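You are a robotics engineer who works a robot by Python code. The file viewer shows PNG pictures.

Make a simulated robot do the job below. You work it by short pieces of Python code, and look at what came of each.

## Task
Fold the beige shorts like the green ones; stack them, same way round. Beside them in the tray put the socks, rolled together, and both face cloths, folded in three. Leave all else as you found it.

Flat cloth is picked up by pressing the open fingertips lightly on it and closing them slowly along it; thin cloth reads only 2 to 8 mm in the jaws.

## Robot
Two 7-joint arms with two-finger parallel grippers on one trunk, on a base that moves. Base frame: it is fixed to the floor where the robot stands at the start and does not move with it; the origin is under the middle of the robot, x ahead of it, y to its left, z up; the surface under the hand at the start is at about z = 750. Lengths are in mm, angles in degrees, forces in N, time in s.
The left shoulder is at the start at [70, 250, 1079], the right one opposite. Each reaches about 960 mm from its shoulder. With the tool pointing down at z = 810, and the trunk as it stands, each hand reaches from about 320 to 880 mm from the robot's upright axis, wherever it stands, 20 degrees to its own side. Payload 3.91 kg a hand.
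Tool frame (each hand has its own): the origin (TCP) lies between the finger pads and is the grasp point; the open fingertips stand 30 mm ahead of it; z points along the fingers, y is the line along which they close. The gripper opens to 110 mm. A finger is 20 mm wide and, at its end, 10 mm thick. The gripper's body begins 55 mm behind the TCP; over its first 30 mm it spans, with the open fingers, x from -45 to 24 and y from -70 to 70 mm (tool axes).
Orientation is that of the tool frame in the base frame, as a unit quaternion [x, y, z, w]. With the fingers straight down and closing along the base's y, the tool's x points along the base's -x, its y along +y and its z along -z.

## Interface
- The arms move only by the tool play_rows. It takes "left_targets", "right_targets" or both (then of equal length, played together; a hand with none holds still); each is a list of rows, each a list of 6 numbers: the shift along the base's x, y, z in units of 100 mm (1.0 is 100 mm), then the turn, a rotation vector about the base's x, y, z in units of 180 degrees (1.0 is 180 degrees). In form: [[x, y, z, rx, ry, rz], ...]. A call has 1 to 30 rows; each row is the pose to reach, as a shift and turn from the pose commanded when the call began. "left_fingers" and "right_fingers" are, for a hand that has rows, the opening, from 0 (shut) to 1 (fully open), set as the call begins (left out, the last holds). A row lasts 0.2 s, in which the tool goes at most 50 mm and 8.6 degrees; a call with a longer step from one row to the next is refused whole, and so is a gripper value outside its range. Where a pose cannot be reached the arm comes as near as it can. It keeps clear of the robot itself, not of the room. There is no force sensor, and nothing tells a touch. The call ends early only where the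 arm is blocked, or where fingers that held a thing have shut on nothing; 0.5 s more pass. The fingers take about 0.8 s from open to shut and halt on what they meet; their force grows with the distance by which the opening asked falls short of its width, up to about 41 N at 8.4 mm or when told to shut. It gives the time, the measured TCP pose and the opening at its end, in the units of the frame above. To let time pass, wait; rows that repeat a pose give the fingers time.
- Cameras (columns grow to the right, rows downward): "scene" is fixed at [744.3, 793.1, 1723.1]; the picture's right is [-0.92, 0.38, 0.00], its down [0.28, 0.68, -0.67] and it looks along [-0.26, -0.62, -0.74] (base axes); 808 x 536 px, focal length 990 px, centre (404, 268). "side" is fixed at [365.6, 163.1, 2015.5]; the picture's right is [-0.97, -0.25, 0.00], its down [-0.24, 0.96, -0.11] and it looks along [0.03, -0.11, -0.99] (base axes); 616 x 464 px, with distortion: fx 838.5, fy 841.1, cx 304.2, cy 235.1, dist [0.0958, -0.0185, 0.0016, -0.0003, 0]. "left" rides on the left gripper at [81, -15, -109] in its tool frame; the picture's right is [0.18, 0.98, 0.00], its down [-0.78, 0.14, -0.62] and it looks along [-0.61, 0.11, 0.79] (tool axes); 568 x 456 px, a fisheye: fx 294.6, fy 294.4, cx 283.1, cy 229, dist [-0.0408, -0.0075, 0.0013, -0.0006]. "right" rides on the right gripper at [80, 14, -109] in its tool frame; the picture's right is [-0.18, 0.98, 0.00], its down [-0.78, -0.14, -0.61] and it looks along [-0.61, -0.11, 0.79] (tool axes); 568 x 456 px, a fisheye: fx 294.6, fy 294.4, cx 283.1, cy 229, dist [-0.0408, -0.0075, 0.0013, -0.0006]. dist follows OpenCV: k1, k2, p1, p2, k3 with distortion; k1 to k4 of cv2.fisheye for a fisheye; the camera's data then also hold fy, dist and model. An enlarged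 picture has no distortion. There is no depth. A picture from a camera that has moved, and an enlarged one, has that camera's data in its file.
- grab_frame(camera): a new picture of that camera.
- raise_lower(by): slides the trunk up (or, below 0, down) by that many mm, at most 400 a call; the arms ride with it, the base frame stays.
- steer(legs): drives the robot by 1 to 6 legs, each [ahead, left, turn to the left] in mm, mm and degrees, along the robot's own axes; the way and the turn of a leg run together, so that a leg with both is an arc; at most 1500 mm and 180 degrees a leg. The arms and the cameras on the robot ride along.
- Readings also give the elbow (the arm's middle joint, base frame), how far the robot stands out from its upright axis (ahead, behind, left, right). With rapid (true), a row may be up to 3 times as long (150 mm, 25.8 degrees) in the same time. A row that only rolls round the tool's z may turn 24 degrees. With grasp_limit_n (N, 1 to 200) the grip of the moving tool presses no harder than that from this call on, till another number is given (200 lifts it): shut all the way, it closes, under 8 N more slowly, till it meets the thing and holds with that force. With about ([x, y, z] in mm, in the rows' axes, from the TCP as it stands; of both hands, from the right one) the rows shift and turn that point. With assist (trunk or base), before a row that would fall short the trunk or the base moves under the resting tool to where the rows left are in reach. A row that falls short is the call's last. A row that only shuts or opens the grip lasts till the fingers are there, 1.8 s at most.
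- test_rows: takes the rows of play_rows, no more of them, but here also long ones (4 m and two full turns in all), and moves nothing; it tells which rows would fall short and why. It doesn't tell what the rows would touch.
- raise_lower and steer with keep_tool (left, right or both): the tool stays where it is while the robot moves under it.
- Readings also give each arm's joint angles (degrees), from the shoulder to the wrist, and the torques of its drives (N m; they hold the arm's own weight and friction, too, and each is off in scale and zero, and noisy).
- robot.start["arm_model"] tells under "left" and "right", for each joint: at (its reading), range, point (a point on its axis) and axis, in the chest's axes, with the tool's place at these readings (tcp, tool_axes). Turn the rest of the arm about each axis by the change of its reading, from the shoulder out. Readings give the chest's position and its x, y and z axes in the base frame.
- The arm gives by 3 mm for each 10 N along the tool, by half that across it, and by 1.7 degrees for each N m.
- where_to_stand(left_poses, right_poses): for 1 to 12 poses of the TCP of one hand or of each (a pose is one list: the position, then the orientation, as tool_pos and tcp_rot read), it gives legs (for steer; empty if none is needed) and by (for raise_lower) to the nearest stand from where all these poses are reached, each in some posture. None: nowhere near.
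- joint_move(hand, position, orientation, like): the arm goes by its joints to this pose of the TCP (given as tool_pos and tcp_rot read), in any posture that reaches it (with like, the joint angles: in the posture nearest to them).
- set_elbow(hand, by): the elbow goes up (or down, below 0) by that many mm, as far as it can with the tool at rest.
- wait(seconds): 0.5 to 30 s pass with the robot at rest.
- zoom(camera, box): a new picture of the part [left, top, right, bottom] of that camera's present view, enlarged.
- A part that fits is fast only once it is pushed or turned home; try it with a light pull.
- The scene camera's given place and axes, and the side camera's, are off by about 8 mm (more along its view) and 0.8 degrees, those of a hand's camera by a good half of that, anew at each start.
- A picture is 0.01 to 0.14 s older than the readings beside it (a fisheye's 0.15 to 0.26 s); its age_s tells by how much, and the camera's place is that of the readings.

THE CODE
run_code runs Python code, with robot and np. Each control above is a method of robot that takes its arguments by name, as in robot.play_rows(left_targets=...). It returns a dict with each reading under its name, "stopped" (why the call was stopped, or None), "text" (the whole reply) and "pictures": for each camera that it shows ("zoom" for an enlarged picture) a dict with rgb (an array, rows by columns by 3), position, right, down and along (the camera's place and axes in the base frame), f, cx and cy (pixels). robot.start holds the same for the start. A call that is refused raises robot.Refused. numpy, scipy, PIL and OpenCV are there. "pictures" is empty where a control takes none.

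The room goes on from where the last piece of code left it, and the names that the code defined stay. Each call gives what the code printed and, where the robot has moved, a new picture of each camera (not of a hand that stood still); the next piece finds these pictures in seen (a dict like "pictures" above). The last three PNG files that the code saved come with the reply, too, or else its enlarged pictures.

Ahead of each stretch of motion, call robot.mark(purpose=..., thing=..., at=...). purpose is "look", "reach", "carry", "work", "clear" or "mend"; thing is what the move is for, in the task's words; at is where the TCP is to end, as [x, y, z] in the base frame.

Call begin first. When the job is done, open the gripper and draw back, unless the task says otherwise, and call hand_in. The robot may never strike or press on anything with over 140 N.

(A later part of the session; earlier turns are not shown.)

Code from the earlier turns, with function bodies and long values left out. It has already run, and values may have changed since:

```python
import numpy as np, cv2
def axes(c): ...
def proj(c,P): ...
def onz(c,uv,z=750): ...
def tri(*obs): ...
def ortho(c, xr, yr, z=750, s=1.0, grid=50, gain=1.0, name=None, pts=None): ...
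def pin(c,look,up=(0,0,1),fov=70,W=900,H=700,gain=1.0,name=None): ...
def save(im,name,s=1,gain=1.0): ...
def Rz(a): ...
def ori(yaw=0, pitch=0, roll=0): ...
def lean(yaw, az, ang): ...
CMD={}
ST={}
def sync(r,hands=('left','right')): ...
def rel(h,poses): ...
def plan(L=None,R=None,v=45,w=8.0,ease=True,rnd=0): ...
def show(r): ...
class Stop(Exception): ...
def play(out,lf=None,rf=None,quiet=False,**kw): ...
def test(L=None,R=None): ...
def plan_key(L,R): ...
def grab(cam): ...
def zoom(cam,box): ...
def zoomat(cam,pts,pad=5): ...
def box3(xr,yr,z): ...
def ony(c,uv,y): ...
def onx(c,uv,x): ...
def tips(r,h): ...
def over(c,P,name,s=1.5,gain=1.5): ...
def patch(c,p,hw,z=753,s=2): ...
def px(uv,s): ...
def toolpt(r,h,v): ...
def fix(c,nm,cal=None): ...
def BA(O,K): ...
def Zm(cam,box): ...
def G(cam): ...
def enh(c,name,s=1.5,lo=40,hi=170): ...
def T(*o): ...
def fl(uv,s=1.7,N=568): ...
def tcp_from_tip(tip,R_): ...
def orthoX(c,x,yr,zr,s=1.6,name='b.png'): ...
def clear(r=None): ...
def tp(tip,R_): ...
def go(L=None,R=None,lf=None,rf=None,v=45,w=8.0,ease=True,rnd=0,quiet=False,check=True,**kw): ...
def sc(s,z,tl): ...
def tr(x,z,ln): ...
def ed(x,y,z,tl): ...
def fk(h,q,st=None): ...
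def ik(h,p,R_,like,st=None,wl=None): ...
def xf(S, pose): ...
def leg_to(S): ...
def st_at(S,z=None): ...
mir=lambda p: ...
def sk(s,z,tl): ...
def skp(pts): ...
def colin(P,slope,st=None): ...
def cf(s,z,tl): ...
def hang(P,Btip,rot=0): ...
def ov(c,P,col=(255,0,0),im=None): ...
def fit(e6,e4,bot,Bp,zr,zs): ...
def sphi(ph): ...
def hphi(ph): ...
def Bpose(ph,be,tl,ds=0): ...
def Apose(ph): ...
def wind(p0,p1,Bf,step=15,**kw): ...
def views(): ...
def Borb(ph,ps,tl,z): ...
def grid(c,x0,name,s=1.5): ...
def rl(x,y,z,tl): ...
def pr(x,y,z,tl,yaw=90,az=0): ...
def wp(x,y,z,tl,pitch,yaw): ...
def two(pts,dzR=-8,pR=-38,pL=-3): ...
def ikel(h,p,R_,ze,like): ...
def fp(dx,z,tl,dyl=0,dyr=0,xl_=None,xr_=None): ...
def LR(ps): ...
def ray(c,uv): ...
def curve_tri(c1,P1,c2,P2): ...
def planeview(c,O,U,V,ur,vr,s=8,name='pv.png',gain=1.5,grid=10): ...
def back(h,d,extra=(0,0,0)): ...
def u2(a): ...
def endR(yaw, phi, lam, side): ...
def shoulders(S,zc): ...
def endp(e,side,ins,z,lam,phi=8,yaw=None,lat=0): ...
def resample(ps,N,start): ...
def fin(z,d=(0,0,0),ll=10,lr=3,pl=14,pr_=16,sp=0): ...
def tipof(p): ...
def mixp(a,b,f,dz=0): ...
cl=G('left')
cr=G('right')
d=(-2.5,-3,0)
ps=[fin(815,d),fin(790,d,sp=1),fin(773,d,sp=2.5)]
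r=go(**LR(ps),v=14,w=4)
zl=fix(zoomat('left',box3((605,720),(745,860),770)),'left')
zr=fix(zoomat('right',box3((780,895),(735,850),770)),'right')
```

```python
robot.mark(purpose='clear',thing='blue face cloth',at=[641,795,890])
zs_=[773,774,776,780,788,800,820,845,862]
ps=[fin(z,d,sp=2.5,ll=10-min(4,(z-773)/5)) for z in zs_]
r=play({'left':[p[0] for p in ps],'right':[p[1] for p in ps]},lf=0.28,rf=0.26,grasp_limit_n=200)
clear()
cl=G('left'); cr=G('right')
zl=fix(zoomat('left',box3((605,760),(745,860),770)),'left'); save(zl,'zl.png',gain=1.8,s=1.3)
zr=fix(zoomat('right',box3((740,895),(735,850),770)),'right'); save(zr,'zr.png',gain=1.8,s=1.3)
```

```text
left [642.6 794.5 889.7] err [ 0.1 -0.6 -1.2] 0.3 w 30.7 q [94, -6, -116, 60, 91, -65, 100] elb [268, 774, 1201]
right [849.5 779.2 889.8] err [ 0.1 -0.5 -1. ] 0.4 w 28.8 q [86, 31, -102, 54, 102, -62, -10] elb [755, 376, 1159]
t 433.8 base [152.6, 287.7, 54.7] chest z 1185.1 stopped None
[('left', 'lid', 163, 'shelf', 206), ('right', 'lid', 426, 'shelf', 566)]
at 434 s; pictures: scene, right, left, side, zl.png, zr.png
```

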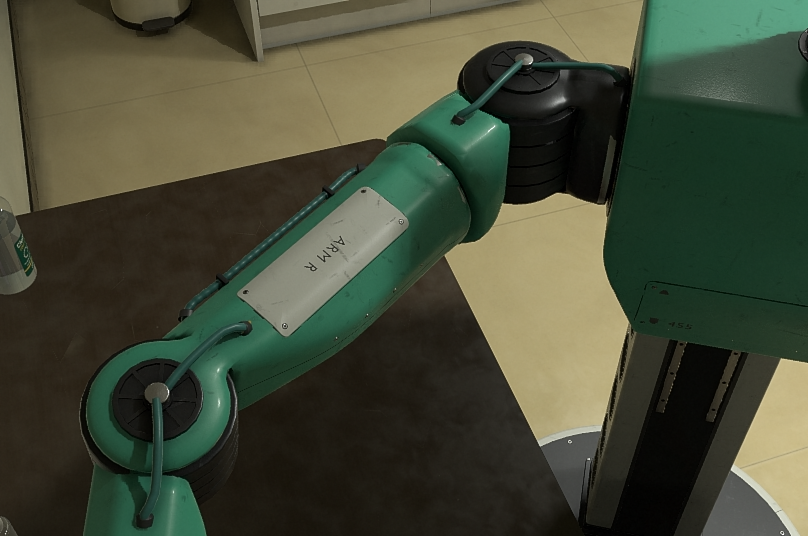

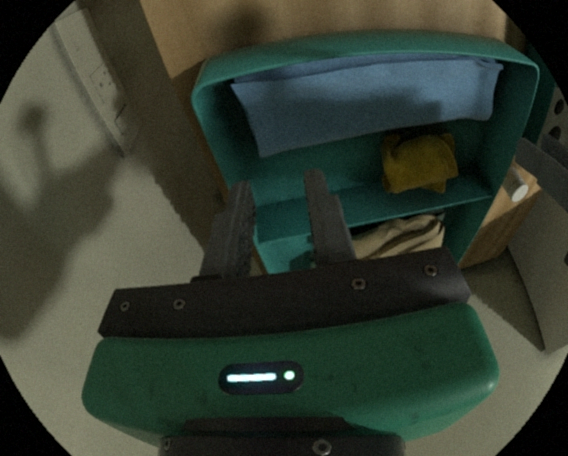

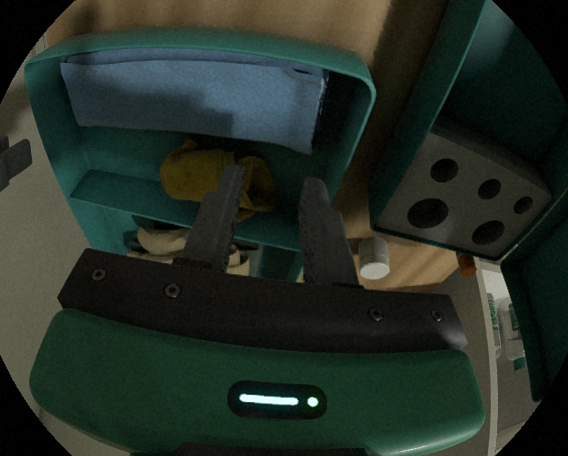

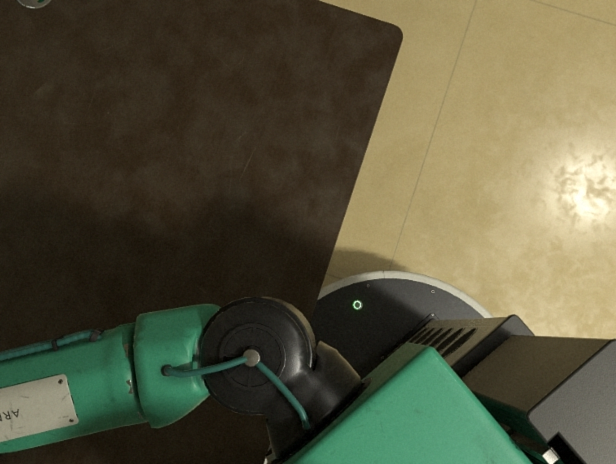

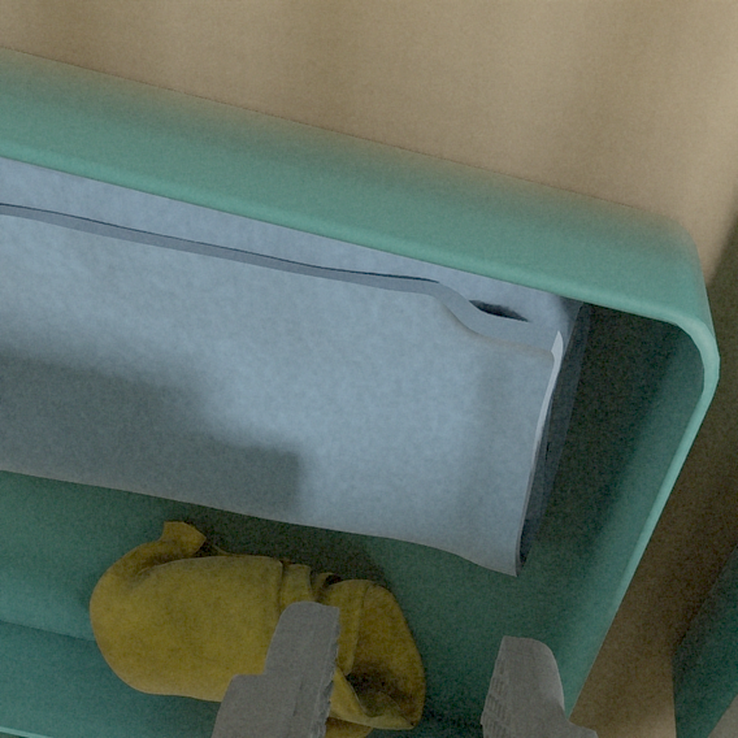

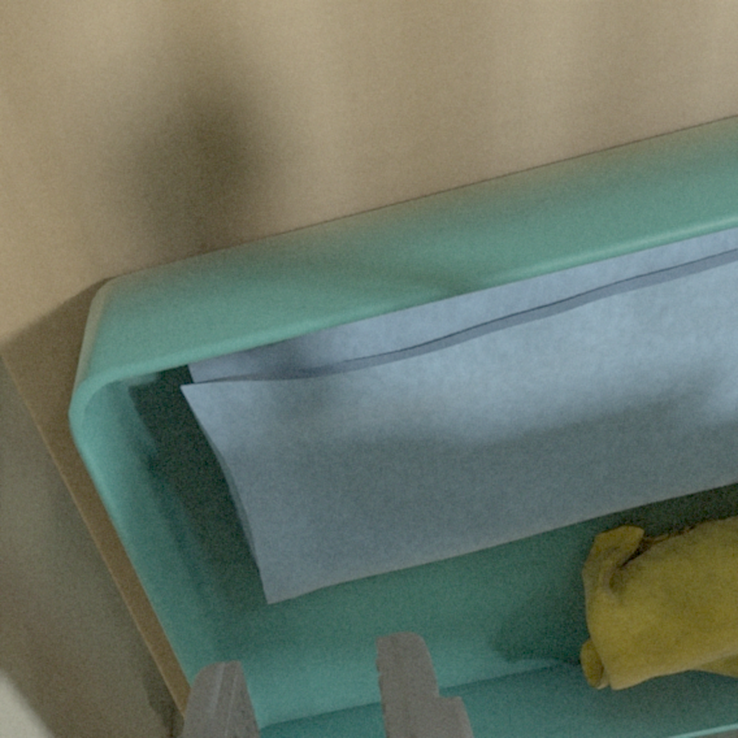

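```python
ortho(cl,(590,910),(720,950),z=772,s=2.8,grid=25,name='o2.png',gain=1.7); ortho(cr,(590,910),(720,950),z=772,s=2.8,grid=25,name='o3.png',gain=1.7)
import linecache
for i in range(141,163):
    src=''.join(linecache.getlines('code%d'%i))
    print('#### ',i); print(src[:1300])
```

```text
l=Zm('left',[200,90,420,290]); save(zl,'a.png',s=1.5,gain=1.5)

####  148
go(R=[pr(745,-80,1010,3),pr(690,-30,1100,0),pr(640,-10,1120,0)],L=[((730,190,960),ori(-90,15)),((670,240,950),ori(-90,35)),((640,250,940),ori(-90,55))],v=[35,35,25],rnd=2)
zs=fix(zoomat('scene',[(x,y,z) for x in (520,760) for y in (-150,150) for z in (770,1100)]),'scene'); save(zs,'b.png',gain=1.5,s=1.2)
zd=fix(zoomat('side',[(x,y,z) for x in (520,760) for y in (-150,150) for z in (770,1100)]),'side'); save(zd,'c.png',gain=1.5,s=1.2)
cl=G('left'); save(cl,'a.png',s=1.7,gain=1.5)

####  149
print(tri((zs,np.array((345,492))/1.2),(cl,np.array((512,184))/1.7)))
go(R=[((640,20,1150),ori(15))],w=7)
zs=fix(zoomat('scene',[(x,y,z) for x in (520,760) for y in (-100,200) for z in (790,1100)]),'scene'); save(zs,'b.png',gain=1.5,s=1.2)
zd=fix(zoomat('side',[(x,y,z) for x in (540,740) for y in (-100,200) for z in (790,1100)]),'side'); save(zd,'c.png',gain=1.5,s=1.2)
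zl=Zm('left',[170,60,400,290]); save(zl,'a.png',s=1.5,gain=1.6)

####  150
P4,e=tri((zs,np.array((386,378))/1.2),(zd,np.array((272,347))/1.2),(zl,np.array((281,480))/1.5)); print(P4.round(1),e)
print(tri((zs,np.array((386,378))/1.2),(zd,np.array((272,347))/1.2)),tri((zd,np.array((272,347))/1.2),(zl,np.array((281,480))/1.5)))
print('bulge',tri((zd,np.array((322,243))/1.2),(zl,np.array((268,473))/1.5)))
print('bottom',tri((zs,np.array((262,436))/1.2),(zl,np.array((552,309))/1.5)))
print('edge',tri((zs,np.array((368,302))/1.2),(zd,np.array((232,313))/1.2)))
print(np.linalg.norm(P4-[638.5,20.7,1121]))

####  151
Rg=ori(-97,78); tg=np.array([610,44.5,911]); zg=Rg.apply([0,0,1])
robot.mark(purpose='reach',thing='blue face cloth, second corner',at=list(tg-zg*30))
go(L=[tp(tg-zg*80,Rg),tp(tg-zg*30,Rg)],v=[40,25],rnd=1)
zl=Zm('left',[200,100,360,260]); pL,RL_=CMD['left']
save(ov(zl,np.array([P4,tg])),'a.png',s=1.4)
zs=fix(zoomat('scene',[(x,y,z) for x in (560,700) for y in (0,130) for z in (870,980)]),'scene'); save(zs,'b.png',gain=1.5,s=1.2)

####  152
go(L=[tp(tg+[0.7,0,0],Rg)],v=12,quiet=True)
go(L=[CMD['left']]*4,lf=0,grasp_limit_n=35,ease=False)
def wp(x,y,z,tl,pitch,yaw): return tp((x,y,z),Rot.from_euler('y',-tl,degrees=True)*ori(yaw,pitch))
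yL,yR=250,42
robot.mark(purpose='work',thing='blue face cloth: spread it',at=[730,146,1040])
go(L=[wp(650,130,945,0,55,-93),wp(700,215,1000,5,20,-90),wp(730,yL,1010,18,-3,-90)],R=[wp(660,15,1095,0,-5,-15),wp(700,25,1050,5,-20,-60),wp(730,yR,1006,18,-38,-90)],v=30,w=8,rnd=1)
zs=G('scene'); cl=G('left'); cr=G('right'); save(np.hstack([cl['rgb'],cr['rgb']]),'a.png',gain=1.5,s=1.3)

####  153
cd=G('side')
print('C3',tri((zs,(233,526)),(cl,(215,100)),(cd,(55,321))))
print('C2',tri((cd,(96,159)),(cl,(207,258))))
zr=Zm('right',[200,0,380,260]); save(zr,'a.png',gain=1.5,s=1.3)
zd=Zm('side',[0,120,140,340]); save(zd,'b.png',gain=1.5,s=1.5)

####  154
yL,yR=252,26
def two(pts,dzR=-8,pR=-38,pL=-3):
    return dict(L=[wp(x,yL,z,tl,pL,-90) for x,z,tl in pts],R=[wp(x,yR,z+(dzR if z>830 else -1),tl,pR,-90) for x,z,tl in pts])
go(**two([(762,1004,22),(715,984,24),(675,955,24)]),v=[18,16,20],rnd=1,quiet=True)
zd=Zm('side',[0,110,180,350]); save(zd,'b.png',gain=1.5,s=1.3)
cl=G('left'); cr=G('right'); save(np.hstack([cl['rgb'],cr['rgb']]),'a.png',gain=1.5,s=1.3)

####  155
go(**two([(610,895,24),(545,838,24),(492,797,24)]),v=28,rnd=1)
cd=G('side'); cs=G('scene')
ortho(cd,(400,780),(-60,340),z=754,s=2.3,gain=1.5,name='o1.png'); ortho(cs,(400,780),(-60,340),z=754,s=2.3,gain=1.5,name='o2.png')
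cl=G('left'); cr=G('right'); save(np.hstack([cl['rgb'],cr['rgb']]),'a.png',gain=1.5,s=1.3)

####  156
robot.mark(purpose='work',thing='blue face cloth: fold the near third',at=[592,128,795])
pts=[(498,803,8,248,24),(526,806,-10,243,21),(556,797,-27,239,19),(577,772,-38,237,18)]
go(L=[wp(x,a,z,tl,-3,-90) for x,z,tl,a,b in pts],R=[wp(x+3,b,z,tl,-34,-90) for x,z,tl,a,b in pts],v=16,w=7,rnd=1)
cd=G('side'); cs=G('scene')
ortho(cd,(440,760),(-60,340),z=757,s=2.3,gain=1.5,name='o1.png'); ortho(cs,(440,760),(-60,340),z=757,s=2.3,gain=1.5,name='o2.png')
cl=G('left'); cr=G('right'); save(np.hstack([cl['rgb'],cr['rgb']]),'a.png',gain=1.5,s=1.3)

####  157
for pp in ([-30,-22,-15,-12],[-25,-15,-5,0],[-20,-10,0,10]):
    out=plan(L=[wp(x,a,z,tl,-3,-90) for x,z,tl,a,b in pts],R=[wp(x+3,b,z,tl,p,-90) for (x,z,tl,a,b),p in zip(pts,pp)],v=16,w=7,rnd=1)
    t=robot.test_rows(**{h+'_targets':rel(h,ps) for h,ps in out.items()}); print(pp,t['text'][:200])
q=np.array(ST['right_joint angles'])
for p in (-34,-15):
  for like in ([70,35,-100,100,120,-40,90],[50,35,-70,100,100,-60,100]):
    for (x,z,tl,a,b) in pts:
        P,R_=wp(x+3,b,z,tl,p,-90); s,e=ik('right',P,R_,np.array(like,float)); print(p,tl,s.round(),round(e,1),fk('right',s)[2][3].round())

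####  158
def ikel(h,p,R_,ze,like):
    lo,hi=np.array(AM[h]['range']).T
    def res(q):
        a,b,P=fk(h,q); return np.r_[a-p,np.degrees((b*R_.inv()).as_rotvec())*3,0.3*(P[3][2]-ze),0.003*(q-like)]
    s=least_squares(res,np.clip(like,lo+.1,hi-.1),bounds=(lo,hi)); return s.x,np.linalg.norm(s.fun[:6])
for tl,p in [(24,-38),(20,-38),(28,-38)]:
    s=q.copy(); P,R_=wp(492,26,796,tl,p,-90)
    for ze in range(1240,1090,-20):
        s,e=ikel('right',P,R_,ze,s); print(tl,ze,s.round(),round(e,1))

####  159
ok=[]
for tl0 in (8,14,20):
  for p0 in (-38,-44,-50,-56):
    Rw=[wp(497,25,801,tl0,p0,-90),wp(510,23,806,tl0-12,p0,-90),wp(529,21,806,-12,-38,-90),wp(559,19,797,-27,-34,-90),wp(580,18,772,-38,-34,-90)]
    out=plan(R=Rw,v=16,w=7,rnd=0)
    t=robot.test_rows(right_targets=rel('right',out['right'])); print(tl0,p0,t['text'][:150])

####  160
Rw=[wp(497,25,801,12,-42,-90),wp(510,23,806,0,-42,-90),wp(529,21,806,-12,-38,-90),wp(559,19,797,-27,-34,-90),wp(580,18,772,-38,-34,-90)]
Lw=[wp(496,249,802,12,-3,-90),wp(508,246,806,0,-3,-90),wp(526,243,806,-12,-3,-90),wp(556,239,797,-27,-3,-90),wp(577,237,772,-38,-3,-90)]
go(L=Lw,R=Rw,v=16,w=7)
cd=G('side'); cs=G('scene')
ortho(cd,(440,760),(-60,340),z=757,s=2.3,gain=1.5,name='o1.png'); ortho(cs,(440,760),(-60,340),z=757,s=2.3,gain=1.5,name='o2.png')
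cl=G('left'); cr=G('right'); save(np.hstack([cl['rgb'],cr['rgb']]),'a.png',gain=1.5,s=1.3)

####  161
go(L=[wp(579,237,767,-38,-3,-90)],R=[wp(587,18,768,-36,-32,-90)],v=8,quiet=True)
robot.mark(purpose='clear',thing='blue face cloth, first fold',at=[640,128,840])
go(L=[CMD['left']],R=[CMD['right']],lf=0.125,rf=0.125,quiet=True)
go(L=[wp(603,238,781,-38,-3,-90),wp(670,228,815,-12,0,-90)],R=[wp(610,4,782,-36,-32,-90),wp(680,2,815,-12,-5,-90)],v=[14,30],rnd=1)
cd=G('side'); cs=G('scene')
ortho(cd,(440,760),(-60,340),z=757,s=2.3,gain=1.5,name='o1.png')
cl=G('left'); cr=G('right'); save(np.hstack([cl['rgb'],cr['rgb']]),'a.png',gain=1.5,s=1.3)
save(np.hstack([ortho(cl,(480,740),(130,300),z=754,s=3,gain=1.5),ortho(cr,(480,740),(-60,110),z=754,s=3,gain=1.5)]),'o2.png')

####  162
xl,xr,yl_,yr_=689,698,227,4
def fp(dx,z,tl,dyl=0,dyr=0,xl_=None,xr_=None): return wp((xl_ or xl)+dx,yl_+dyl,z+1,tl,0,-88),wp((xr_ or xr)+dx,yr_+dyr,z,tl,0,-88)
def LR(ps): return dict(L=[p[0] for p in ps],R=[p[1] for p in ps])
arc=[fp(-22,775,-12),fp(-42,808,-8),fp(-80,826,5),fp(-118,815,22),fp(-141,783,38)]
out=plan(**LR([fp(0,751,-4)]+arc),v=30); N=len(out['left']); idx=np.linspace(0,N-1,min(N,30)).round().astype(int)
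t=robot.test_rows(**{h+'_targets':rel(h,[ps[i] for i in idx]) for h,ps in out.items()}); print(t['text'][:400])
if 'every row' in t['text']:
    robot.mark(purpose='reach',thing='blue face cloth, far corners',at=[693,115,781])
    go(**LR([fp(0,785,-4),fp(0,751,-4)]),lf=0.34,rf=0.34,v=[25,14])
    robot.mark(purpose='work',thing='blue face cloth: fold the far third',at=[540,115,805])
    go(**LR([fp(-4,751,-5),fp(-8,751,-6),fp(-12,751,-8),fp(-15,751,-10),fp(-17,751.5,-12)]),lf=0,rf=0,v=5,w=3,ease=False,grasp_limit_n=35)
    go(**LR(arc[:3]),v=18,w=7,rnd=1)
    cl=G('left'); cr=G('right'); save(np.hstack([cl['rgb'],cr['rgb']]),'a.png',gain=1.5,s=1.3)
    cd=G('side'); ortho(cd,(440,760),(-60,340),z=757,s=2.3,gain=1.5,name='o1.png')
at 434 s; pictures: o2.png, o3.png
```

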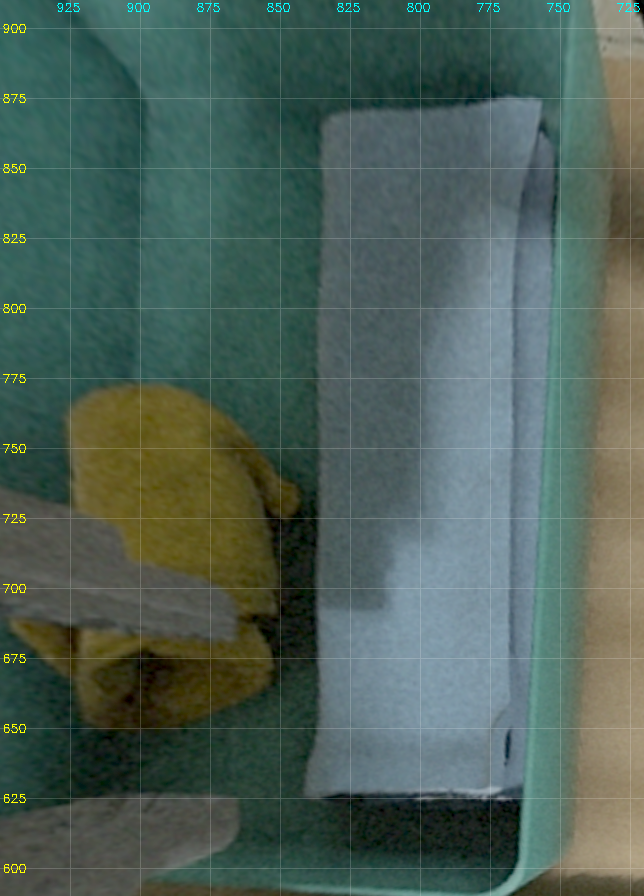

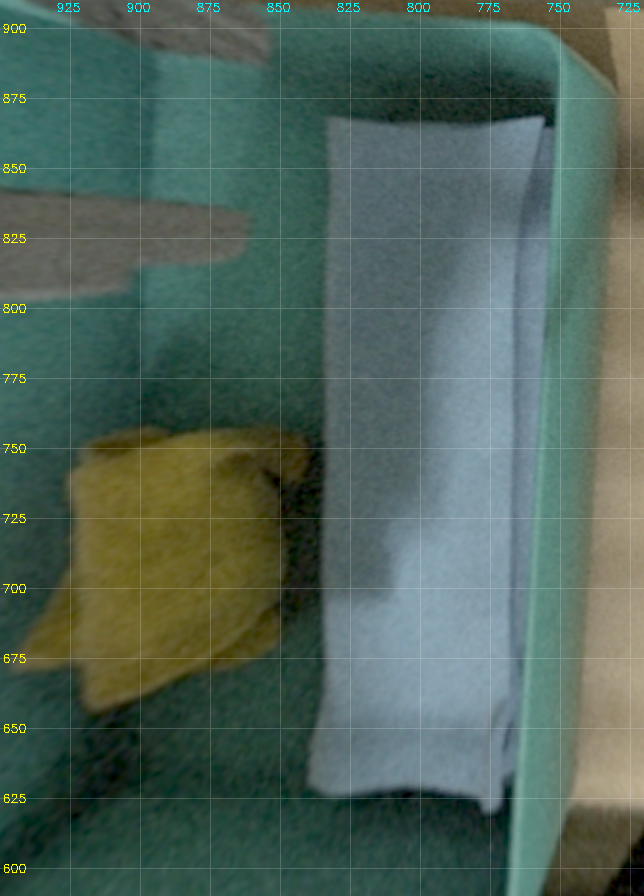

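```python
c=G('side'); ortho(c,(700,900),(280,480),z=755,s=4,grid=25,name='o1.png',gain=1.3)
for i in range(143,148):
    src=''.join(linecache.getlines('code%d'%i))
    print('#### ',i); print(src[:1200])
```

```text
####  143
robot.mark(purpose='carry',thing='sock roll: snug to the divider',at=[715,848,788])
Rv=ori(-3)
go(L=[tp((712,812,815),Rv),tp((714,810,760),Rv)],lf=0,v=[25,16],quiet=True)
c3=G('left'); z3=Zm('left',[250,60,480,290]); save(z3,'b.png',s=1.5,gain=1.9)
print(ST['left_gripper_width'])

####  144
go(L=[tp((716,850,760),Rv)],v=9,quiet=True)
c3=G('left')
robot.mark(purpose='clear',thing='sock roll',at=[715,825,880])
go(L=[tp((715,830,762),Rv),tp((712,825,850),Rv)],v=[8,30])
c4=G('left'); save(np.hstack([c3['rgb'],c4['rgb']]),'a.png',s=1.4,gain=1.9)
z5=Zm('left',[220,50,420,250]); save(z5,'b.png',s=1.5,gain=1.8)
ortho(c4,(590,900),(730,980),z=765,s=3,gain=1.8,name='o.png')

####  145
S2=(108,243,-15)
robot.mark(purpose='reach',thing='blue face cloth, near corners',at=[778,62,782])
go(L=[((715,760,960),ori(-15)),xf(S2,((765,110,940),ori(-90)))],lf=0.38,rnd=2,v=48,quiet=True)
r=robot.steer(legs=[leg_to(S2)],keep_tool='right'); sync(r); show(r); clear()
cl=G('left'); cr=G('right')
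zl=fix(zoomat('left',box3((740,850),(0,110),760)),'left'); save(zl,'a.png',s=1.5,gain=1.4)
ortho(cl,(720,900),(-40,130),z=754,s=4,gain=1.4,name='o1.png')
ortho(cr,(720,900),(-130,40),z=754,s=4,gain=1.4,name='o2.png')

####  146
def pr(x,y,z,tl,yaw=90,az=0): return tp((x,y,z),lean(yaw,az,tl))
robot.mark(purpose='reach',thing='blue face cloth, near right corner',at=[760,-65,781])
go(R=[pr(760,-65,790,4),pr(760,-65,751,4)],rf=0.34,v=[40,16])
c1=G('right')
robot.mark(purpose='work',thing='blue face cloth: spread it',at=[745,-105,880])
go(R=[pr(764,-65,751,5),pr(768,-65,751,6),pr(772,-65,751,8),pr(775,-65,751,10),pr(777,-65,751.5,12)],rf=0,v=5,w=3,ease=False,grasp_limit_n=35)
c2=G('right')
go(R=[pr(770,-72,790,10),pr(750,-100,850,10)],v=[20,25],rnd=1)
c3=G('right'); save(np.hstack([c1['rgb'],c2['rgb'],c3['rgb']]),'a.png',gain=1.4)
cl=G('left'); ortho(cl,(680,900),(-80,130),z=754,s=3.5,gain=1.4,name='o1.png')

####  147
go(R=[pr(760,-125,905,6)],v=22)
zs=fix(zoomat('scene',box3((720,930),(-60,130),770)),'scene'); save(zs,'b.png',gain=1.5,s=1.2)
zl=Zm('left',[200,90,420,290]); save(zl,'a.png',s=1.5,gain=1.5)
at 434 s; pictures: o1.png
```

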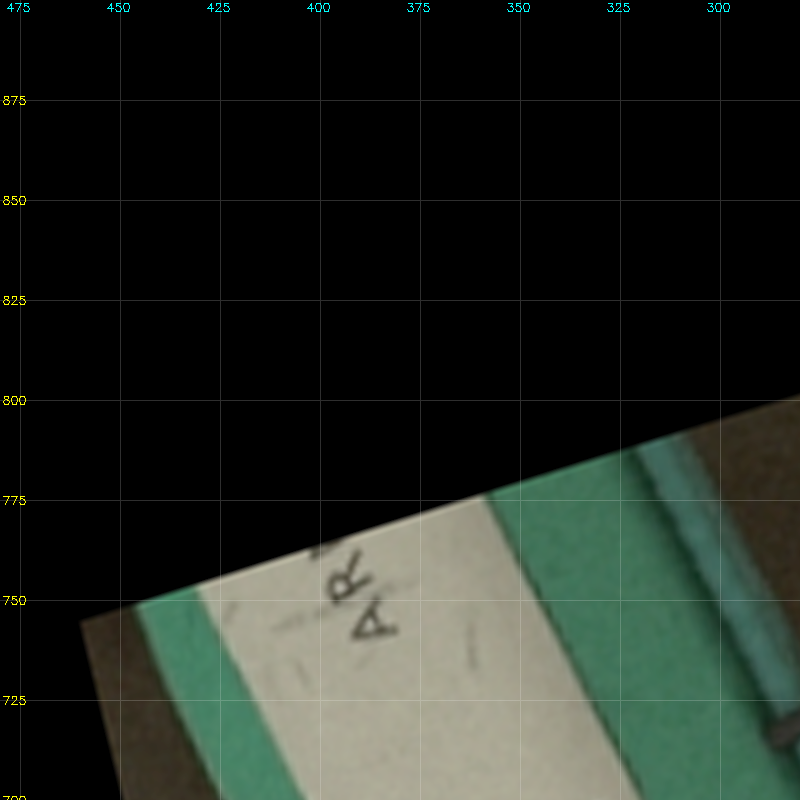

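```python
SA=(130,267,19)
robot.mark(purpose='reach',thing='purple face cloth',at=[752,305,950])
r=robot.raise_lower(by=85); sync(r)
def relp(S_,x,y,z,R_): 
    q=Rz(S_[2]).apply([x,y,0]); return (np.array([S_[0]+q[0],S_[1]+q[1],z]),Rz(S_[2])*R_)
now=ST['robot x, y, heading']
wl=relp(now,520,20,1030,ori(-10,20)); wr=relp(now,595,-175,950,ori(70,5))
r=go(L=[wl],R=[wr],rf=0.36,lf=0.38,v=45,w=8,quiet=True); clear()
r=robot.steer(legs=[leg_to(SA)]); sync(r); show(r); clear()
cr=G('right'); ortho(cr,(700,960),(290,580),z=760,s=3,grid=25,name='o2.png',gain=1.4)
cl=G('left'); ortho(cl,(700,960),(290,580),z=760,s=3,grid=25,name='o3.png',gain=1.4)
```

```text
[('left', 'lid', 220, 'shelf', 174), ('right', 'lid', 315, 'shelf', 440)]
left [ 618.9  447.3 1030.5] err [0. 0. 0.] 0.0 w 41.6 q [110, 18, -121, 116, 74, -59, 93] elb [434, 738, 1393]
right [750.1 285.7 951.5] err [0. 0. 0.] 0.0 w 39.9 q [91, 38, -111, 99, 89, -65, -10] elb [656, -71, 1270]
t 439.6 base [130.8, 268.4, 18.3] chest z 1268.6 stopped None
[('left', 'lid', 322, 'shelf', 280), ('right', 'lid', 534, 'shelf', 816)]
at 440 s; pictures: scene, right, left, side, o2.png, o3.png
```

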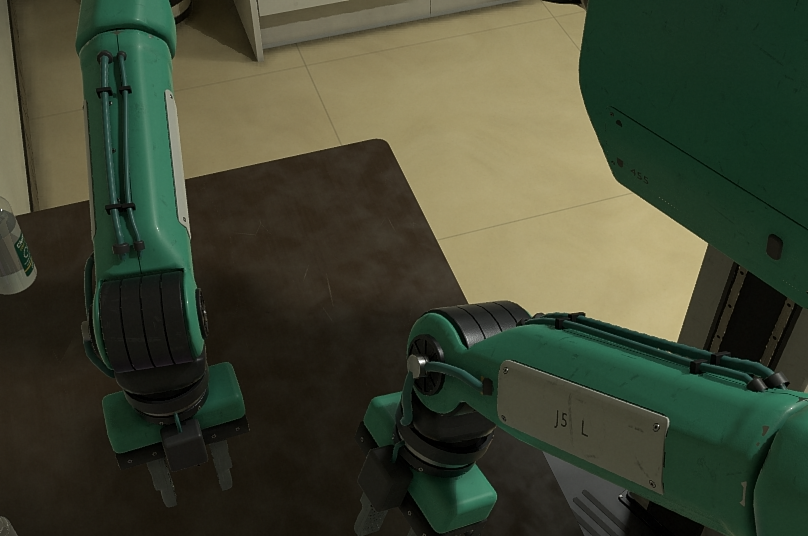

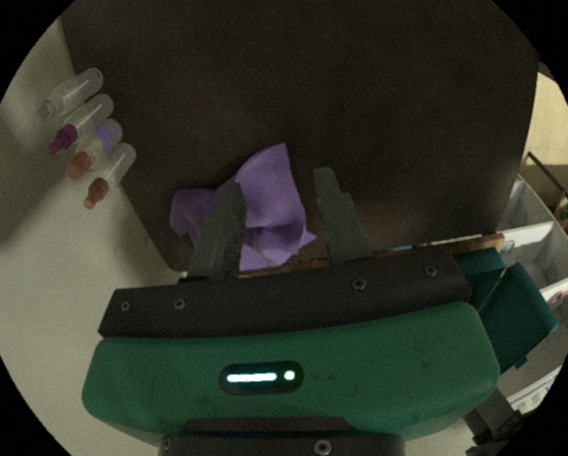

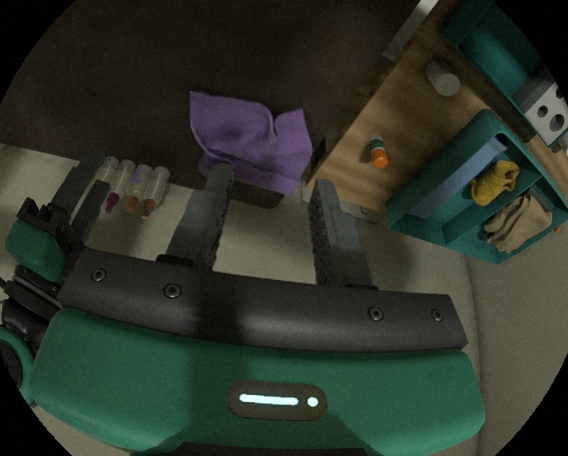

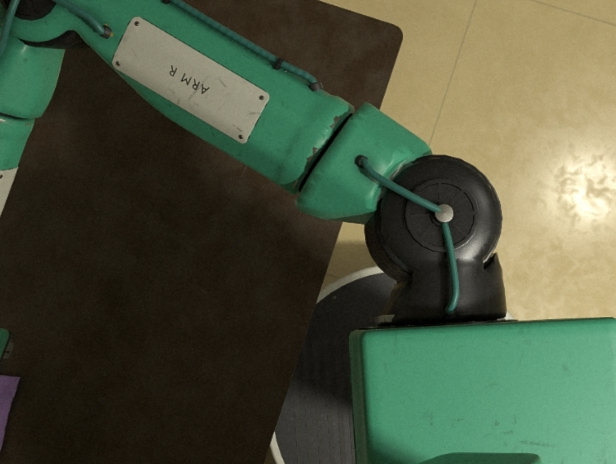

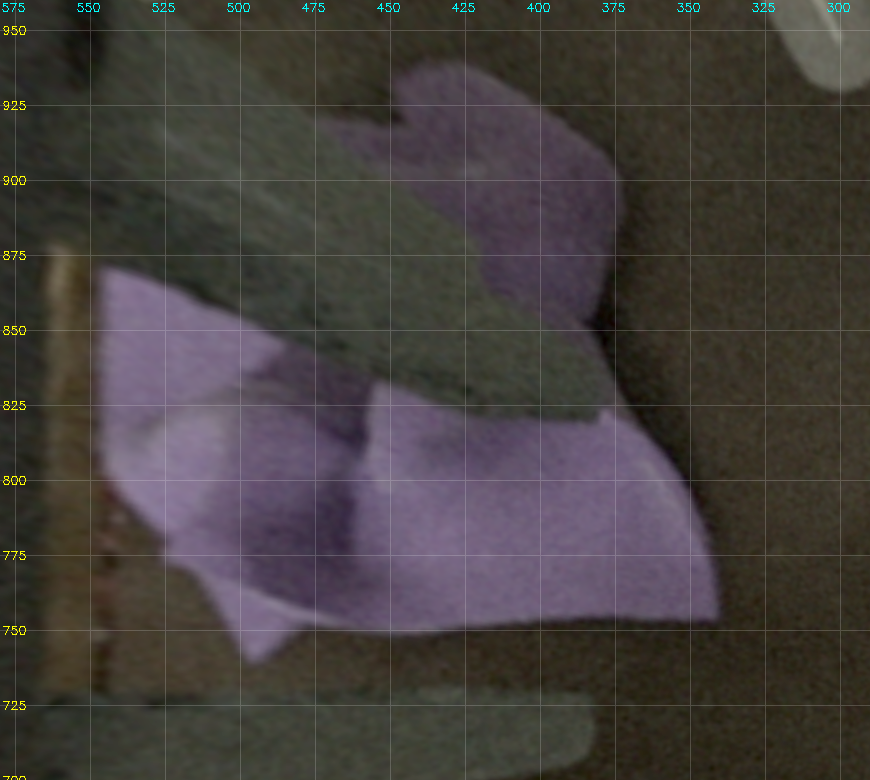

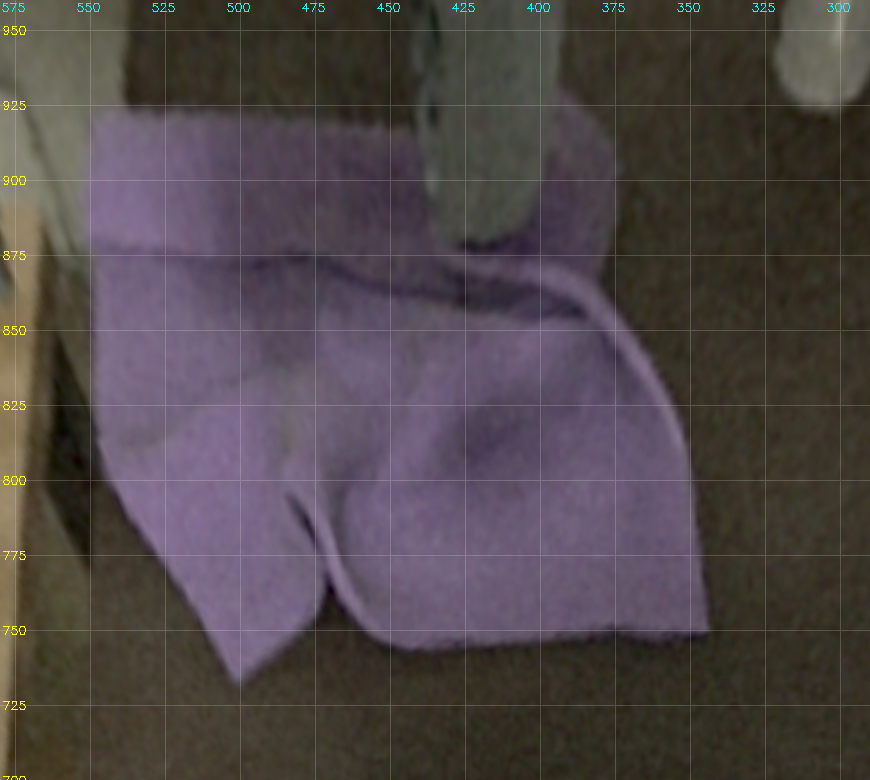

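```python
zl=fix(zoomat('left',box3((720,940),(330,560),765)),'left'); save(zl,'zl.png',gain=1.4,s=1.7)
zl2=fix(zoomat('left',box3((725,830),(430,555),765)),'left'); save(zl2,'zl2.png',gain=1.4,s=1.5)
zr=fix(zoomat('right',box3((725,860),(330,555),765)),'right'); save(zr,'zr.png',gain=1.4,s=1.6)
```

```text
at 440 s; pictures: zl.png, zl2.png, zr.png
```

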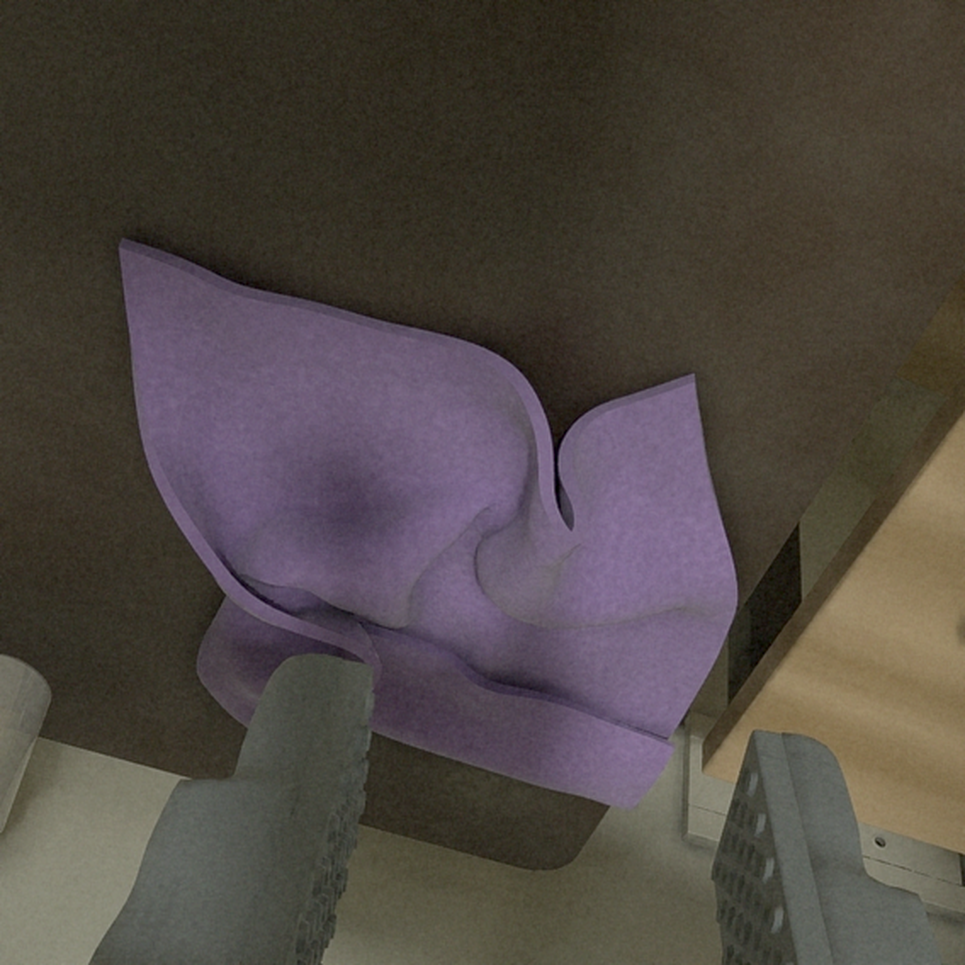

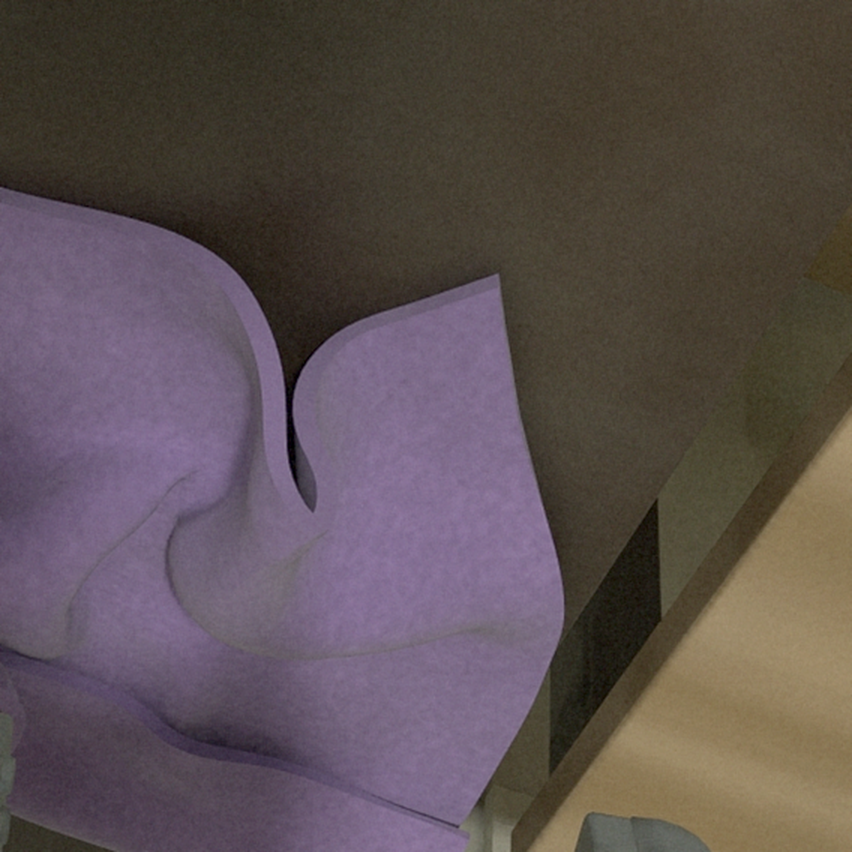

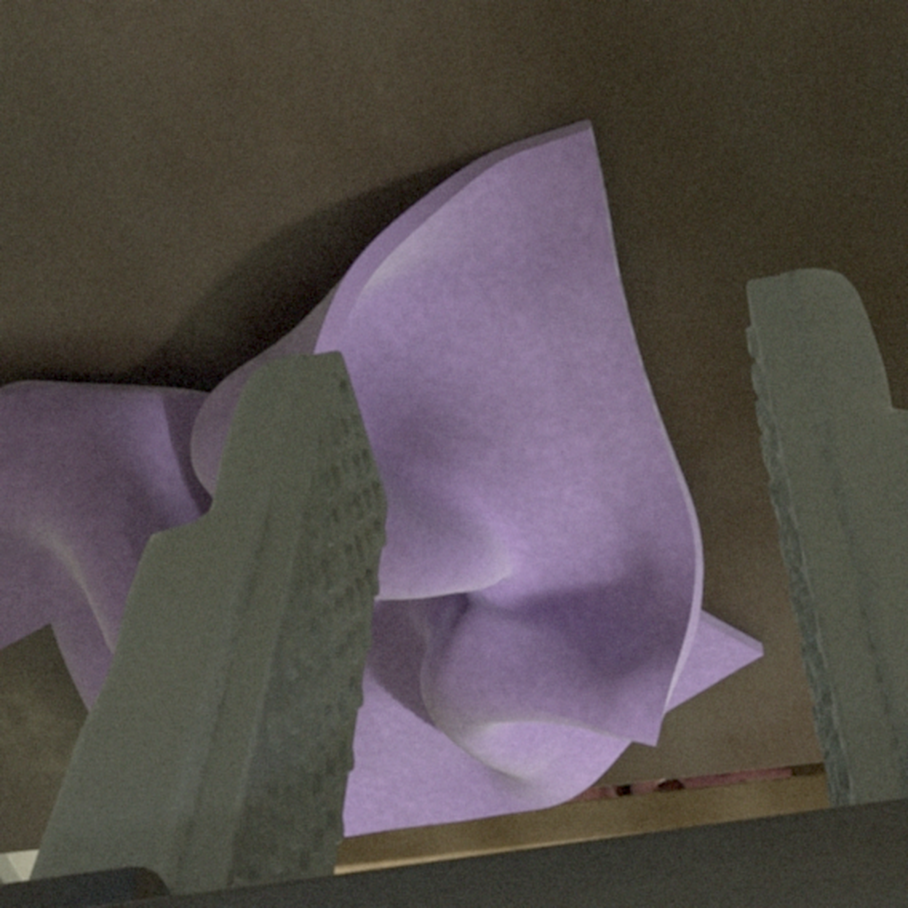

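```python
A,eA=tri((zl,np.array((121,243))/1.7),(zr,np.array((591,125))/1.6)); print(A.round(1),eA)
B,eB=tri((zl,np.array((694,379))/1.7),(zr,np.array((763,652))/1.6)); print(B.round(1),eB)
print(tri((zl,np.array((572,529))/1.7),(zr,np.array((656,744))/1.6)))
ortho(zl,(715,825),(325,550),z=754,s=4.5,grid=25,name='o3.png',gain=1.4)
ortho(zr,(715,825),(325,550),z=754,s=4.5,grid=25,name='o2.png',gain=1.4)
```

```text
Traceback (most recent call last):
  File "code204", line 1, in <module>
    A,eA=tri((zl,np.array((121,243))/1.7),(zr,np.array((591,125))/1.6)); print(A.round(1),eA)
         ~~~^^^^^^^^^^^^^^^^^^^^^^^^^^^^^^^^^^^^^^^^^^^^^^^^^^^^^^^^^^^
ValueError: operands could not be broadcast together with shapes (3,3) (6,6)
at 440 s; pictures: none, as the robot has not moved
```

```python
import re
src=''.join(linecache.getlines('code2')); exec(re.search(r'def ray\(.*?(?=\n\S|\Z)',src,flags=re.S).group(0))
PA,eA=tri((zl,np.array((121,243))/1.7),(zr,np.array((591,125))/1.6)); print(PA.round(1),eA)
PB,eB=tri((zl,np.array((694,379))/1.7),(zr,np.array((763,652))/1.6)); print(PB.round(1),eB)
print(tri((zl,np.array((572,529))/1.7),(zr,np.array((656,744))/1.6)))
ortho(zl,(715,825),(325,550),z=754,s=4.5,grid=25,name='o3.png',gain=1.4)
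ortho(zr,(715,825),(325,550),z=754,s=4.5,grid=25,name='o2.png',gain=1.4)
```

```text
[753.6 344.1 753.1] [0.4, 0.4]
[739.1 504.8 751.7] [0.6, 0.6]
(array([765.91157089, 479.50719173, 799.41947836]), [2.1, 2.1])
at 440 s; pictures: o3.png, o2.png
```

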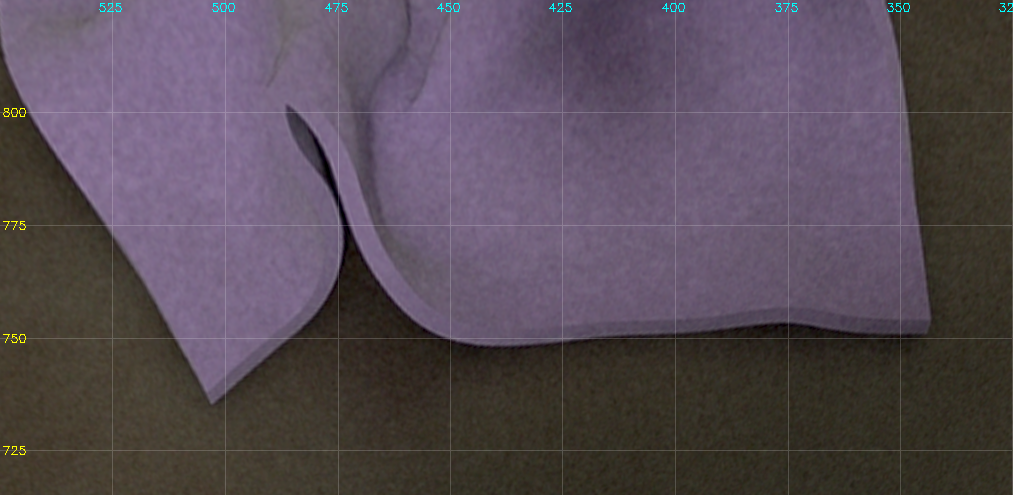

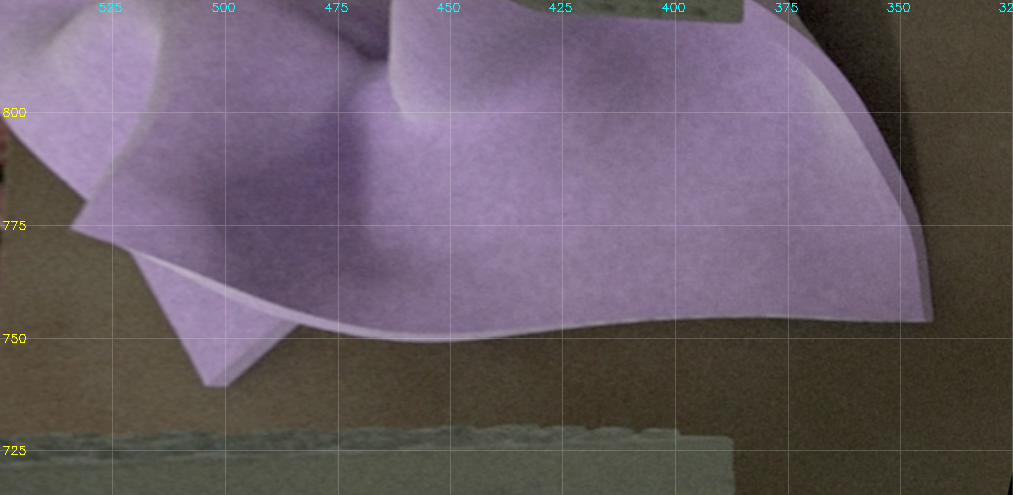

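```python
cA=np.array([753.5,343.5,0]); cB=np.array([738.5,504,0])
def cpL(ins,z,lam): return tp(cB+13*u2(-57)+(ins+1)*u2(33)+[0,0,z],lean(-57,33,lam))
def cpR(ins,z,lam): return tp(cA+14*u2(90)+ins*u2(0)+[0,0,z],lean(90,0,lam))
robot.mark(purpose='reach',thing='purple face cloth, near corners',at=list(np.round(cpL(7,752,4)[0])))
r=go(L=[tp((715,510,900),lean(-35,33,6)),cpL(7,815,4),cpL(7,775,4)],R=[tp((757,335,860),lean(90,0,4)),cpR(7,810,4),cpR(7,775,4)],lf=0.345,rf=0.345,v=[42,35,20],rnd=1)
clear()
cl=G('left'); cr=G('right')
def fingers(h,op=38):
    p,R_=CMD[h]; return np.array([p+R_.apply([sx*10,sy*op/2,30]) for sy in (-1,1) for sx in (-1,1)])
zl=fix(zoomat('left',box3((720,790),(470,535),755)),'left'); zr=fix(zoomat('right',box3((725,800),(330,390),755)),'right')
ortho(zl,(715,800),(455,545),z=754,s=7,grid=10,name='o3.png',gain=1.5,pts=fingers('left'))
ortho(zr,(715,800),(320,410),z=754,s=7,grid=10,name='o2.png',gain=1.5,pts=fingers('right'))
```

```text
left [751.2 495.6 805. ] err [ 0.7 -0.7  0.1] 0.2 w 37.7 q [82, 6, -124, 64, 94, -54, -14] elb [487, 669, 1205]
right [758.4 355.2 804.8] err [-0.  -2.3 -0.1] 0.2 w 37.0 q [79, 21, -115, 79, 79, -59, -7] elb [666, 43, 1186]
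t 443.0 base [130.9, 268.4, 18.3] chest z 1268.8 stopped None
[('left', 'lid', 232, 'shelf', 340), ('right', 'lid', 455, 'shelf', 740)]
at 443 s; pictures: scene, right, left, side, o3.png, o2.png
```

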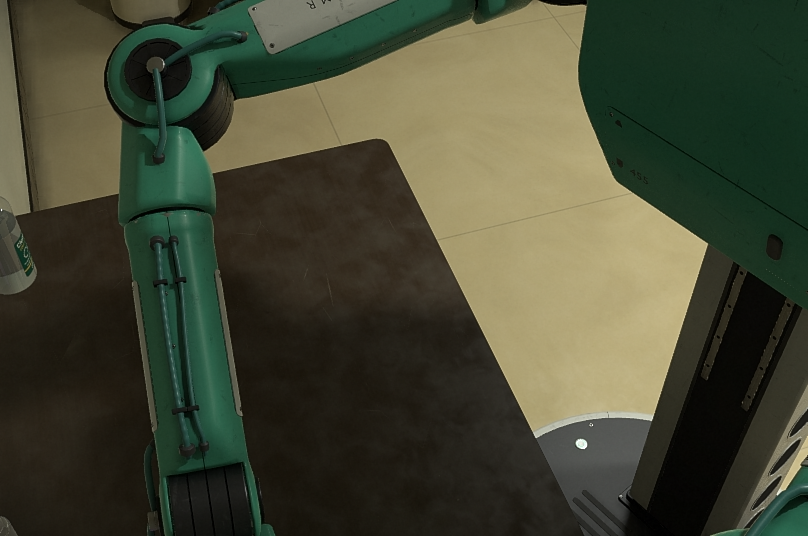

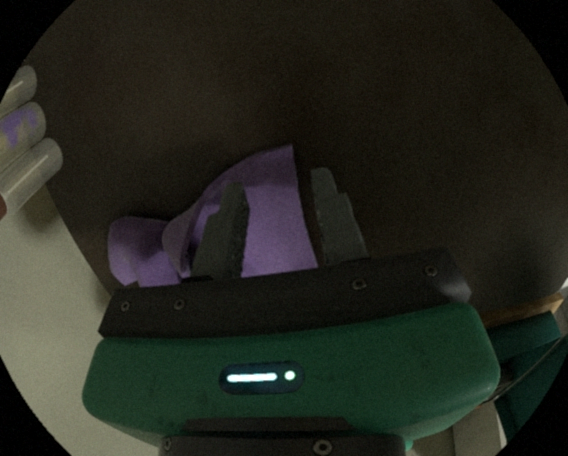

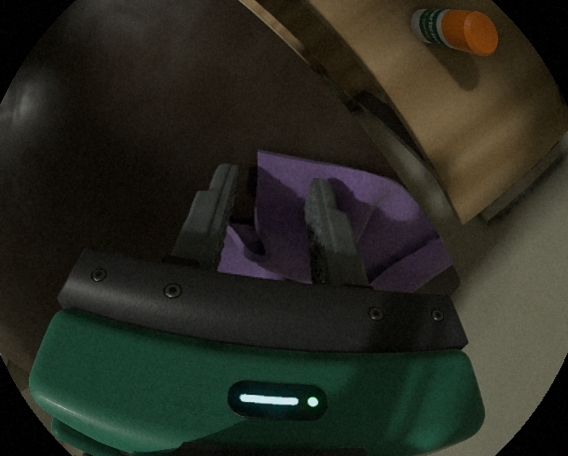

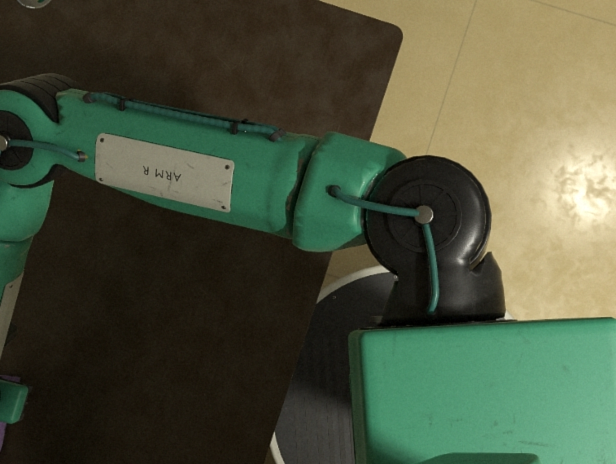

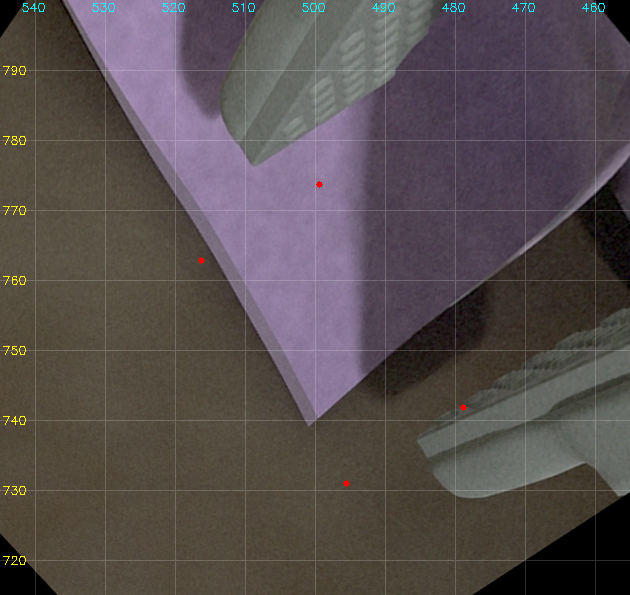

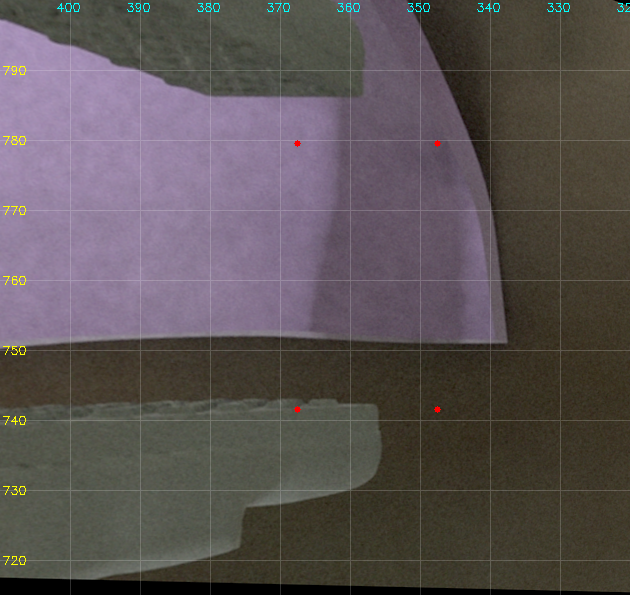

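```python
cA=np.array([751.5,340,0]); cB=np.array([740.3,500.3,0])
r=go(L=[cpL(7,760,4),cpL(7,752,4)],R=[cpR(7,760,4),cpR(7,751,4)],v=10)
zl=fix(zoomat('left',box3((720,790),(470,535),755)),'left'); zr=fix(zoomat('right',box3((725,800),(330,390),755)),'right')
save(np.hstack([zl['rgb'],zr['rgb']]),'a.png',gain=1.5)
```

```text
left [752.8 491.2 783.3] err [ 0.5 -1.4  1.4] 0.2 w 37.7 q [80, 4, -124, 60, 93, -54, -15] elb [487, 658, 1186]
right [756.1 352.2 780.5] err [-0.3 -1.8 -0.4] 0.2 w 37.0 q [77, 20, -116, 77, 78, -57, -8] elb [663, 49, 1174]
t 444.2 base [130.9, 268.4, 18.3] chest z 1268.9 stopped None
at 444 s; pictures: scene, right, left, side, a.png
```

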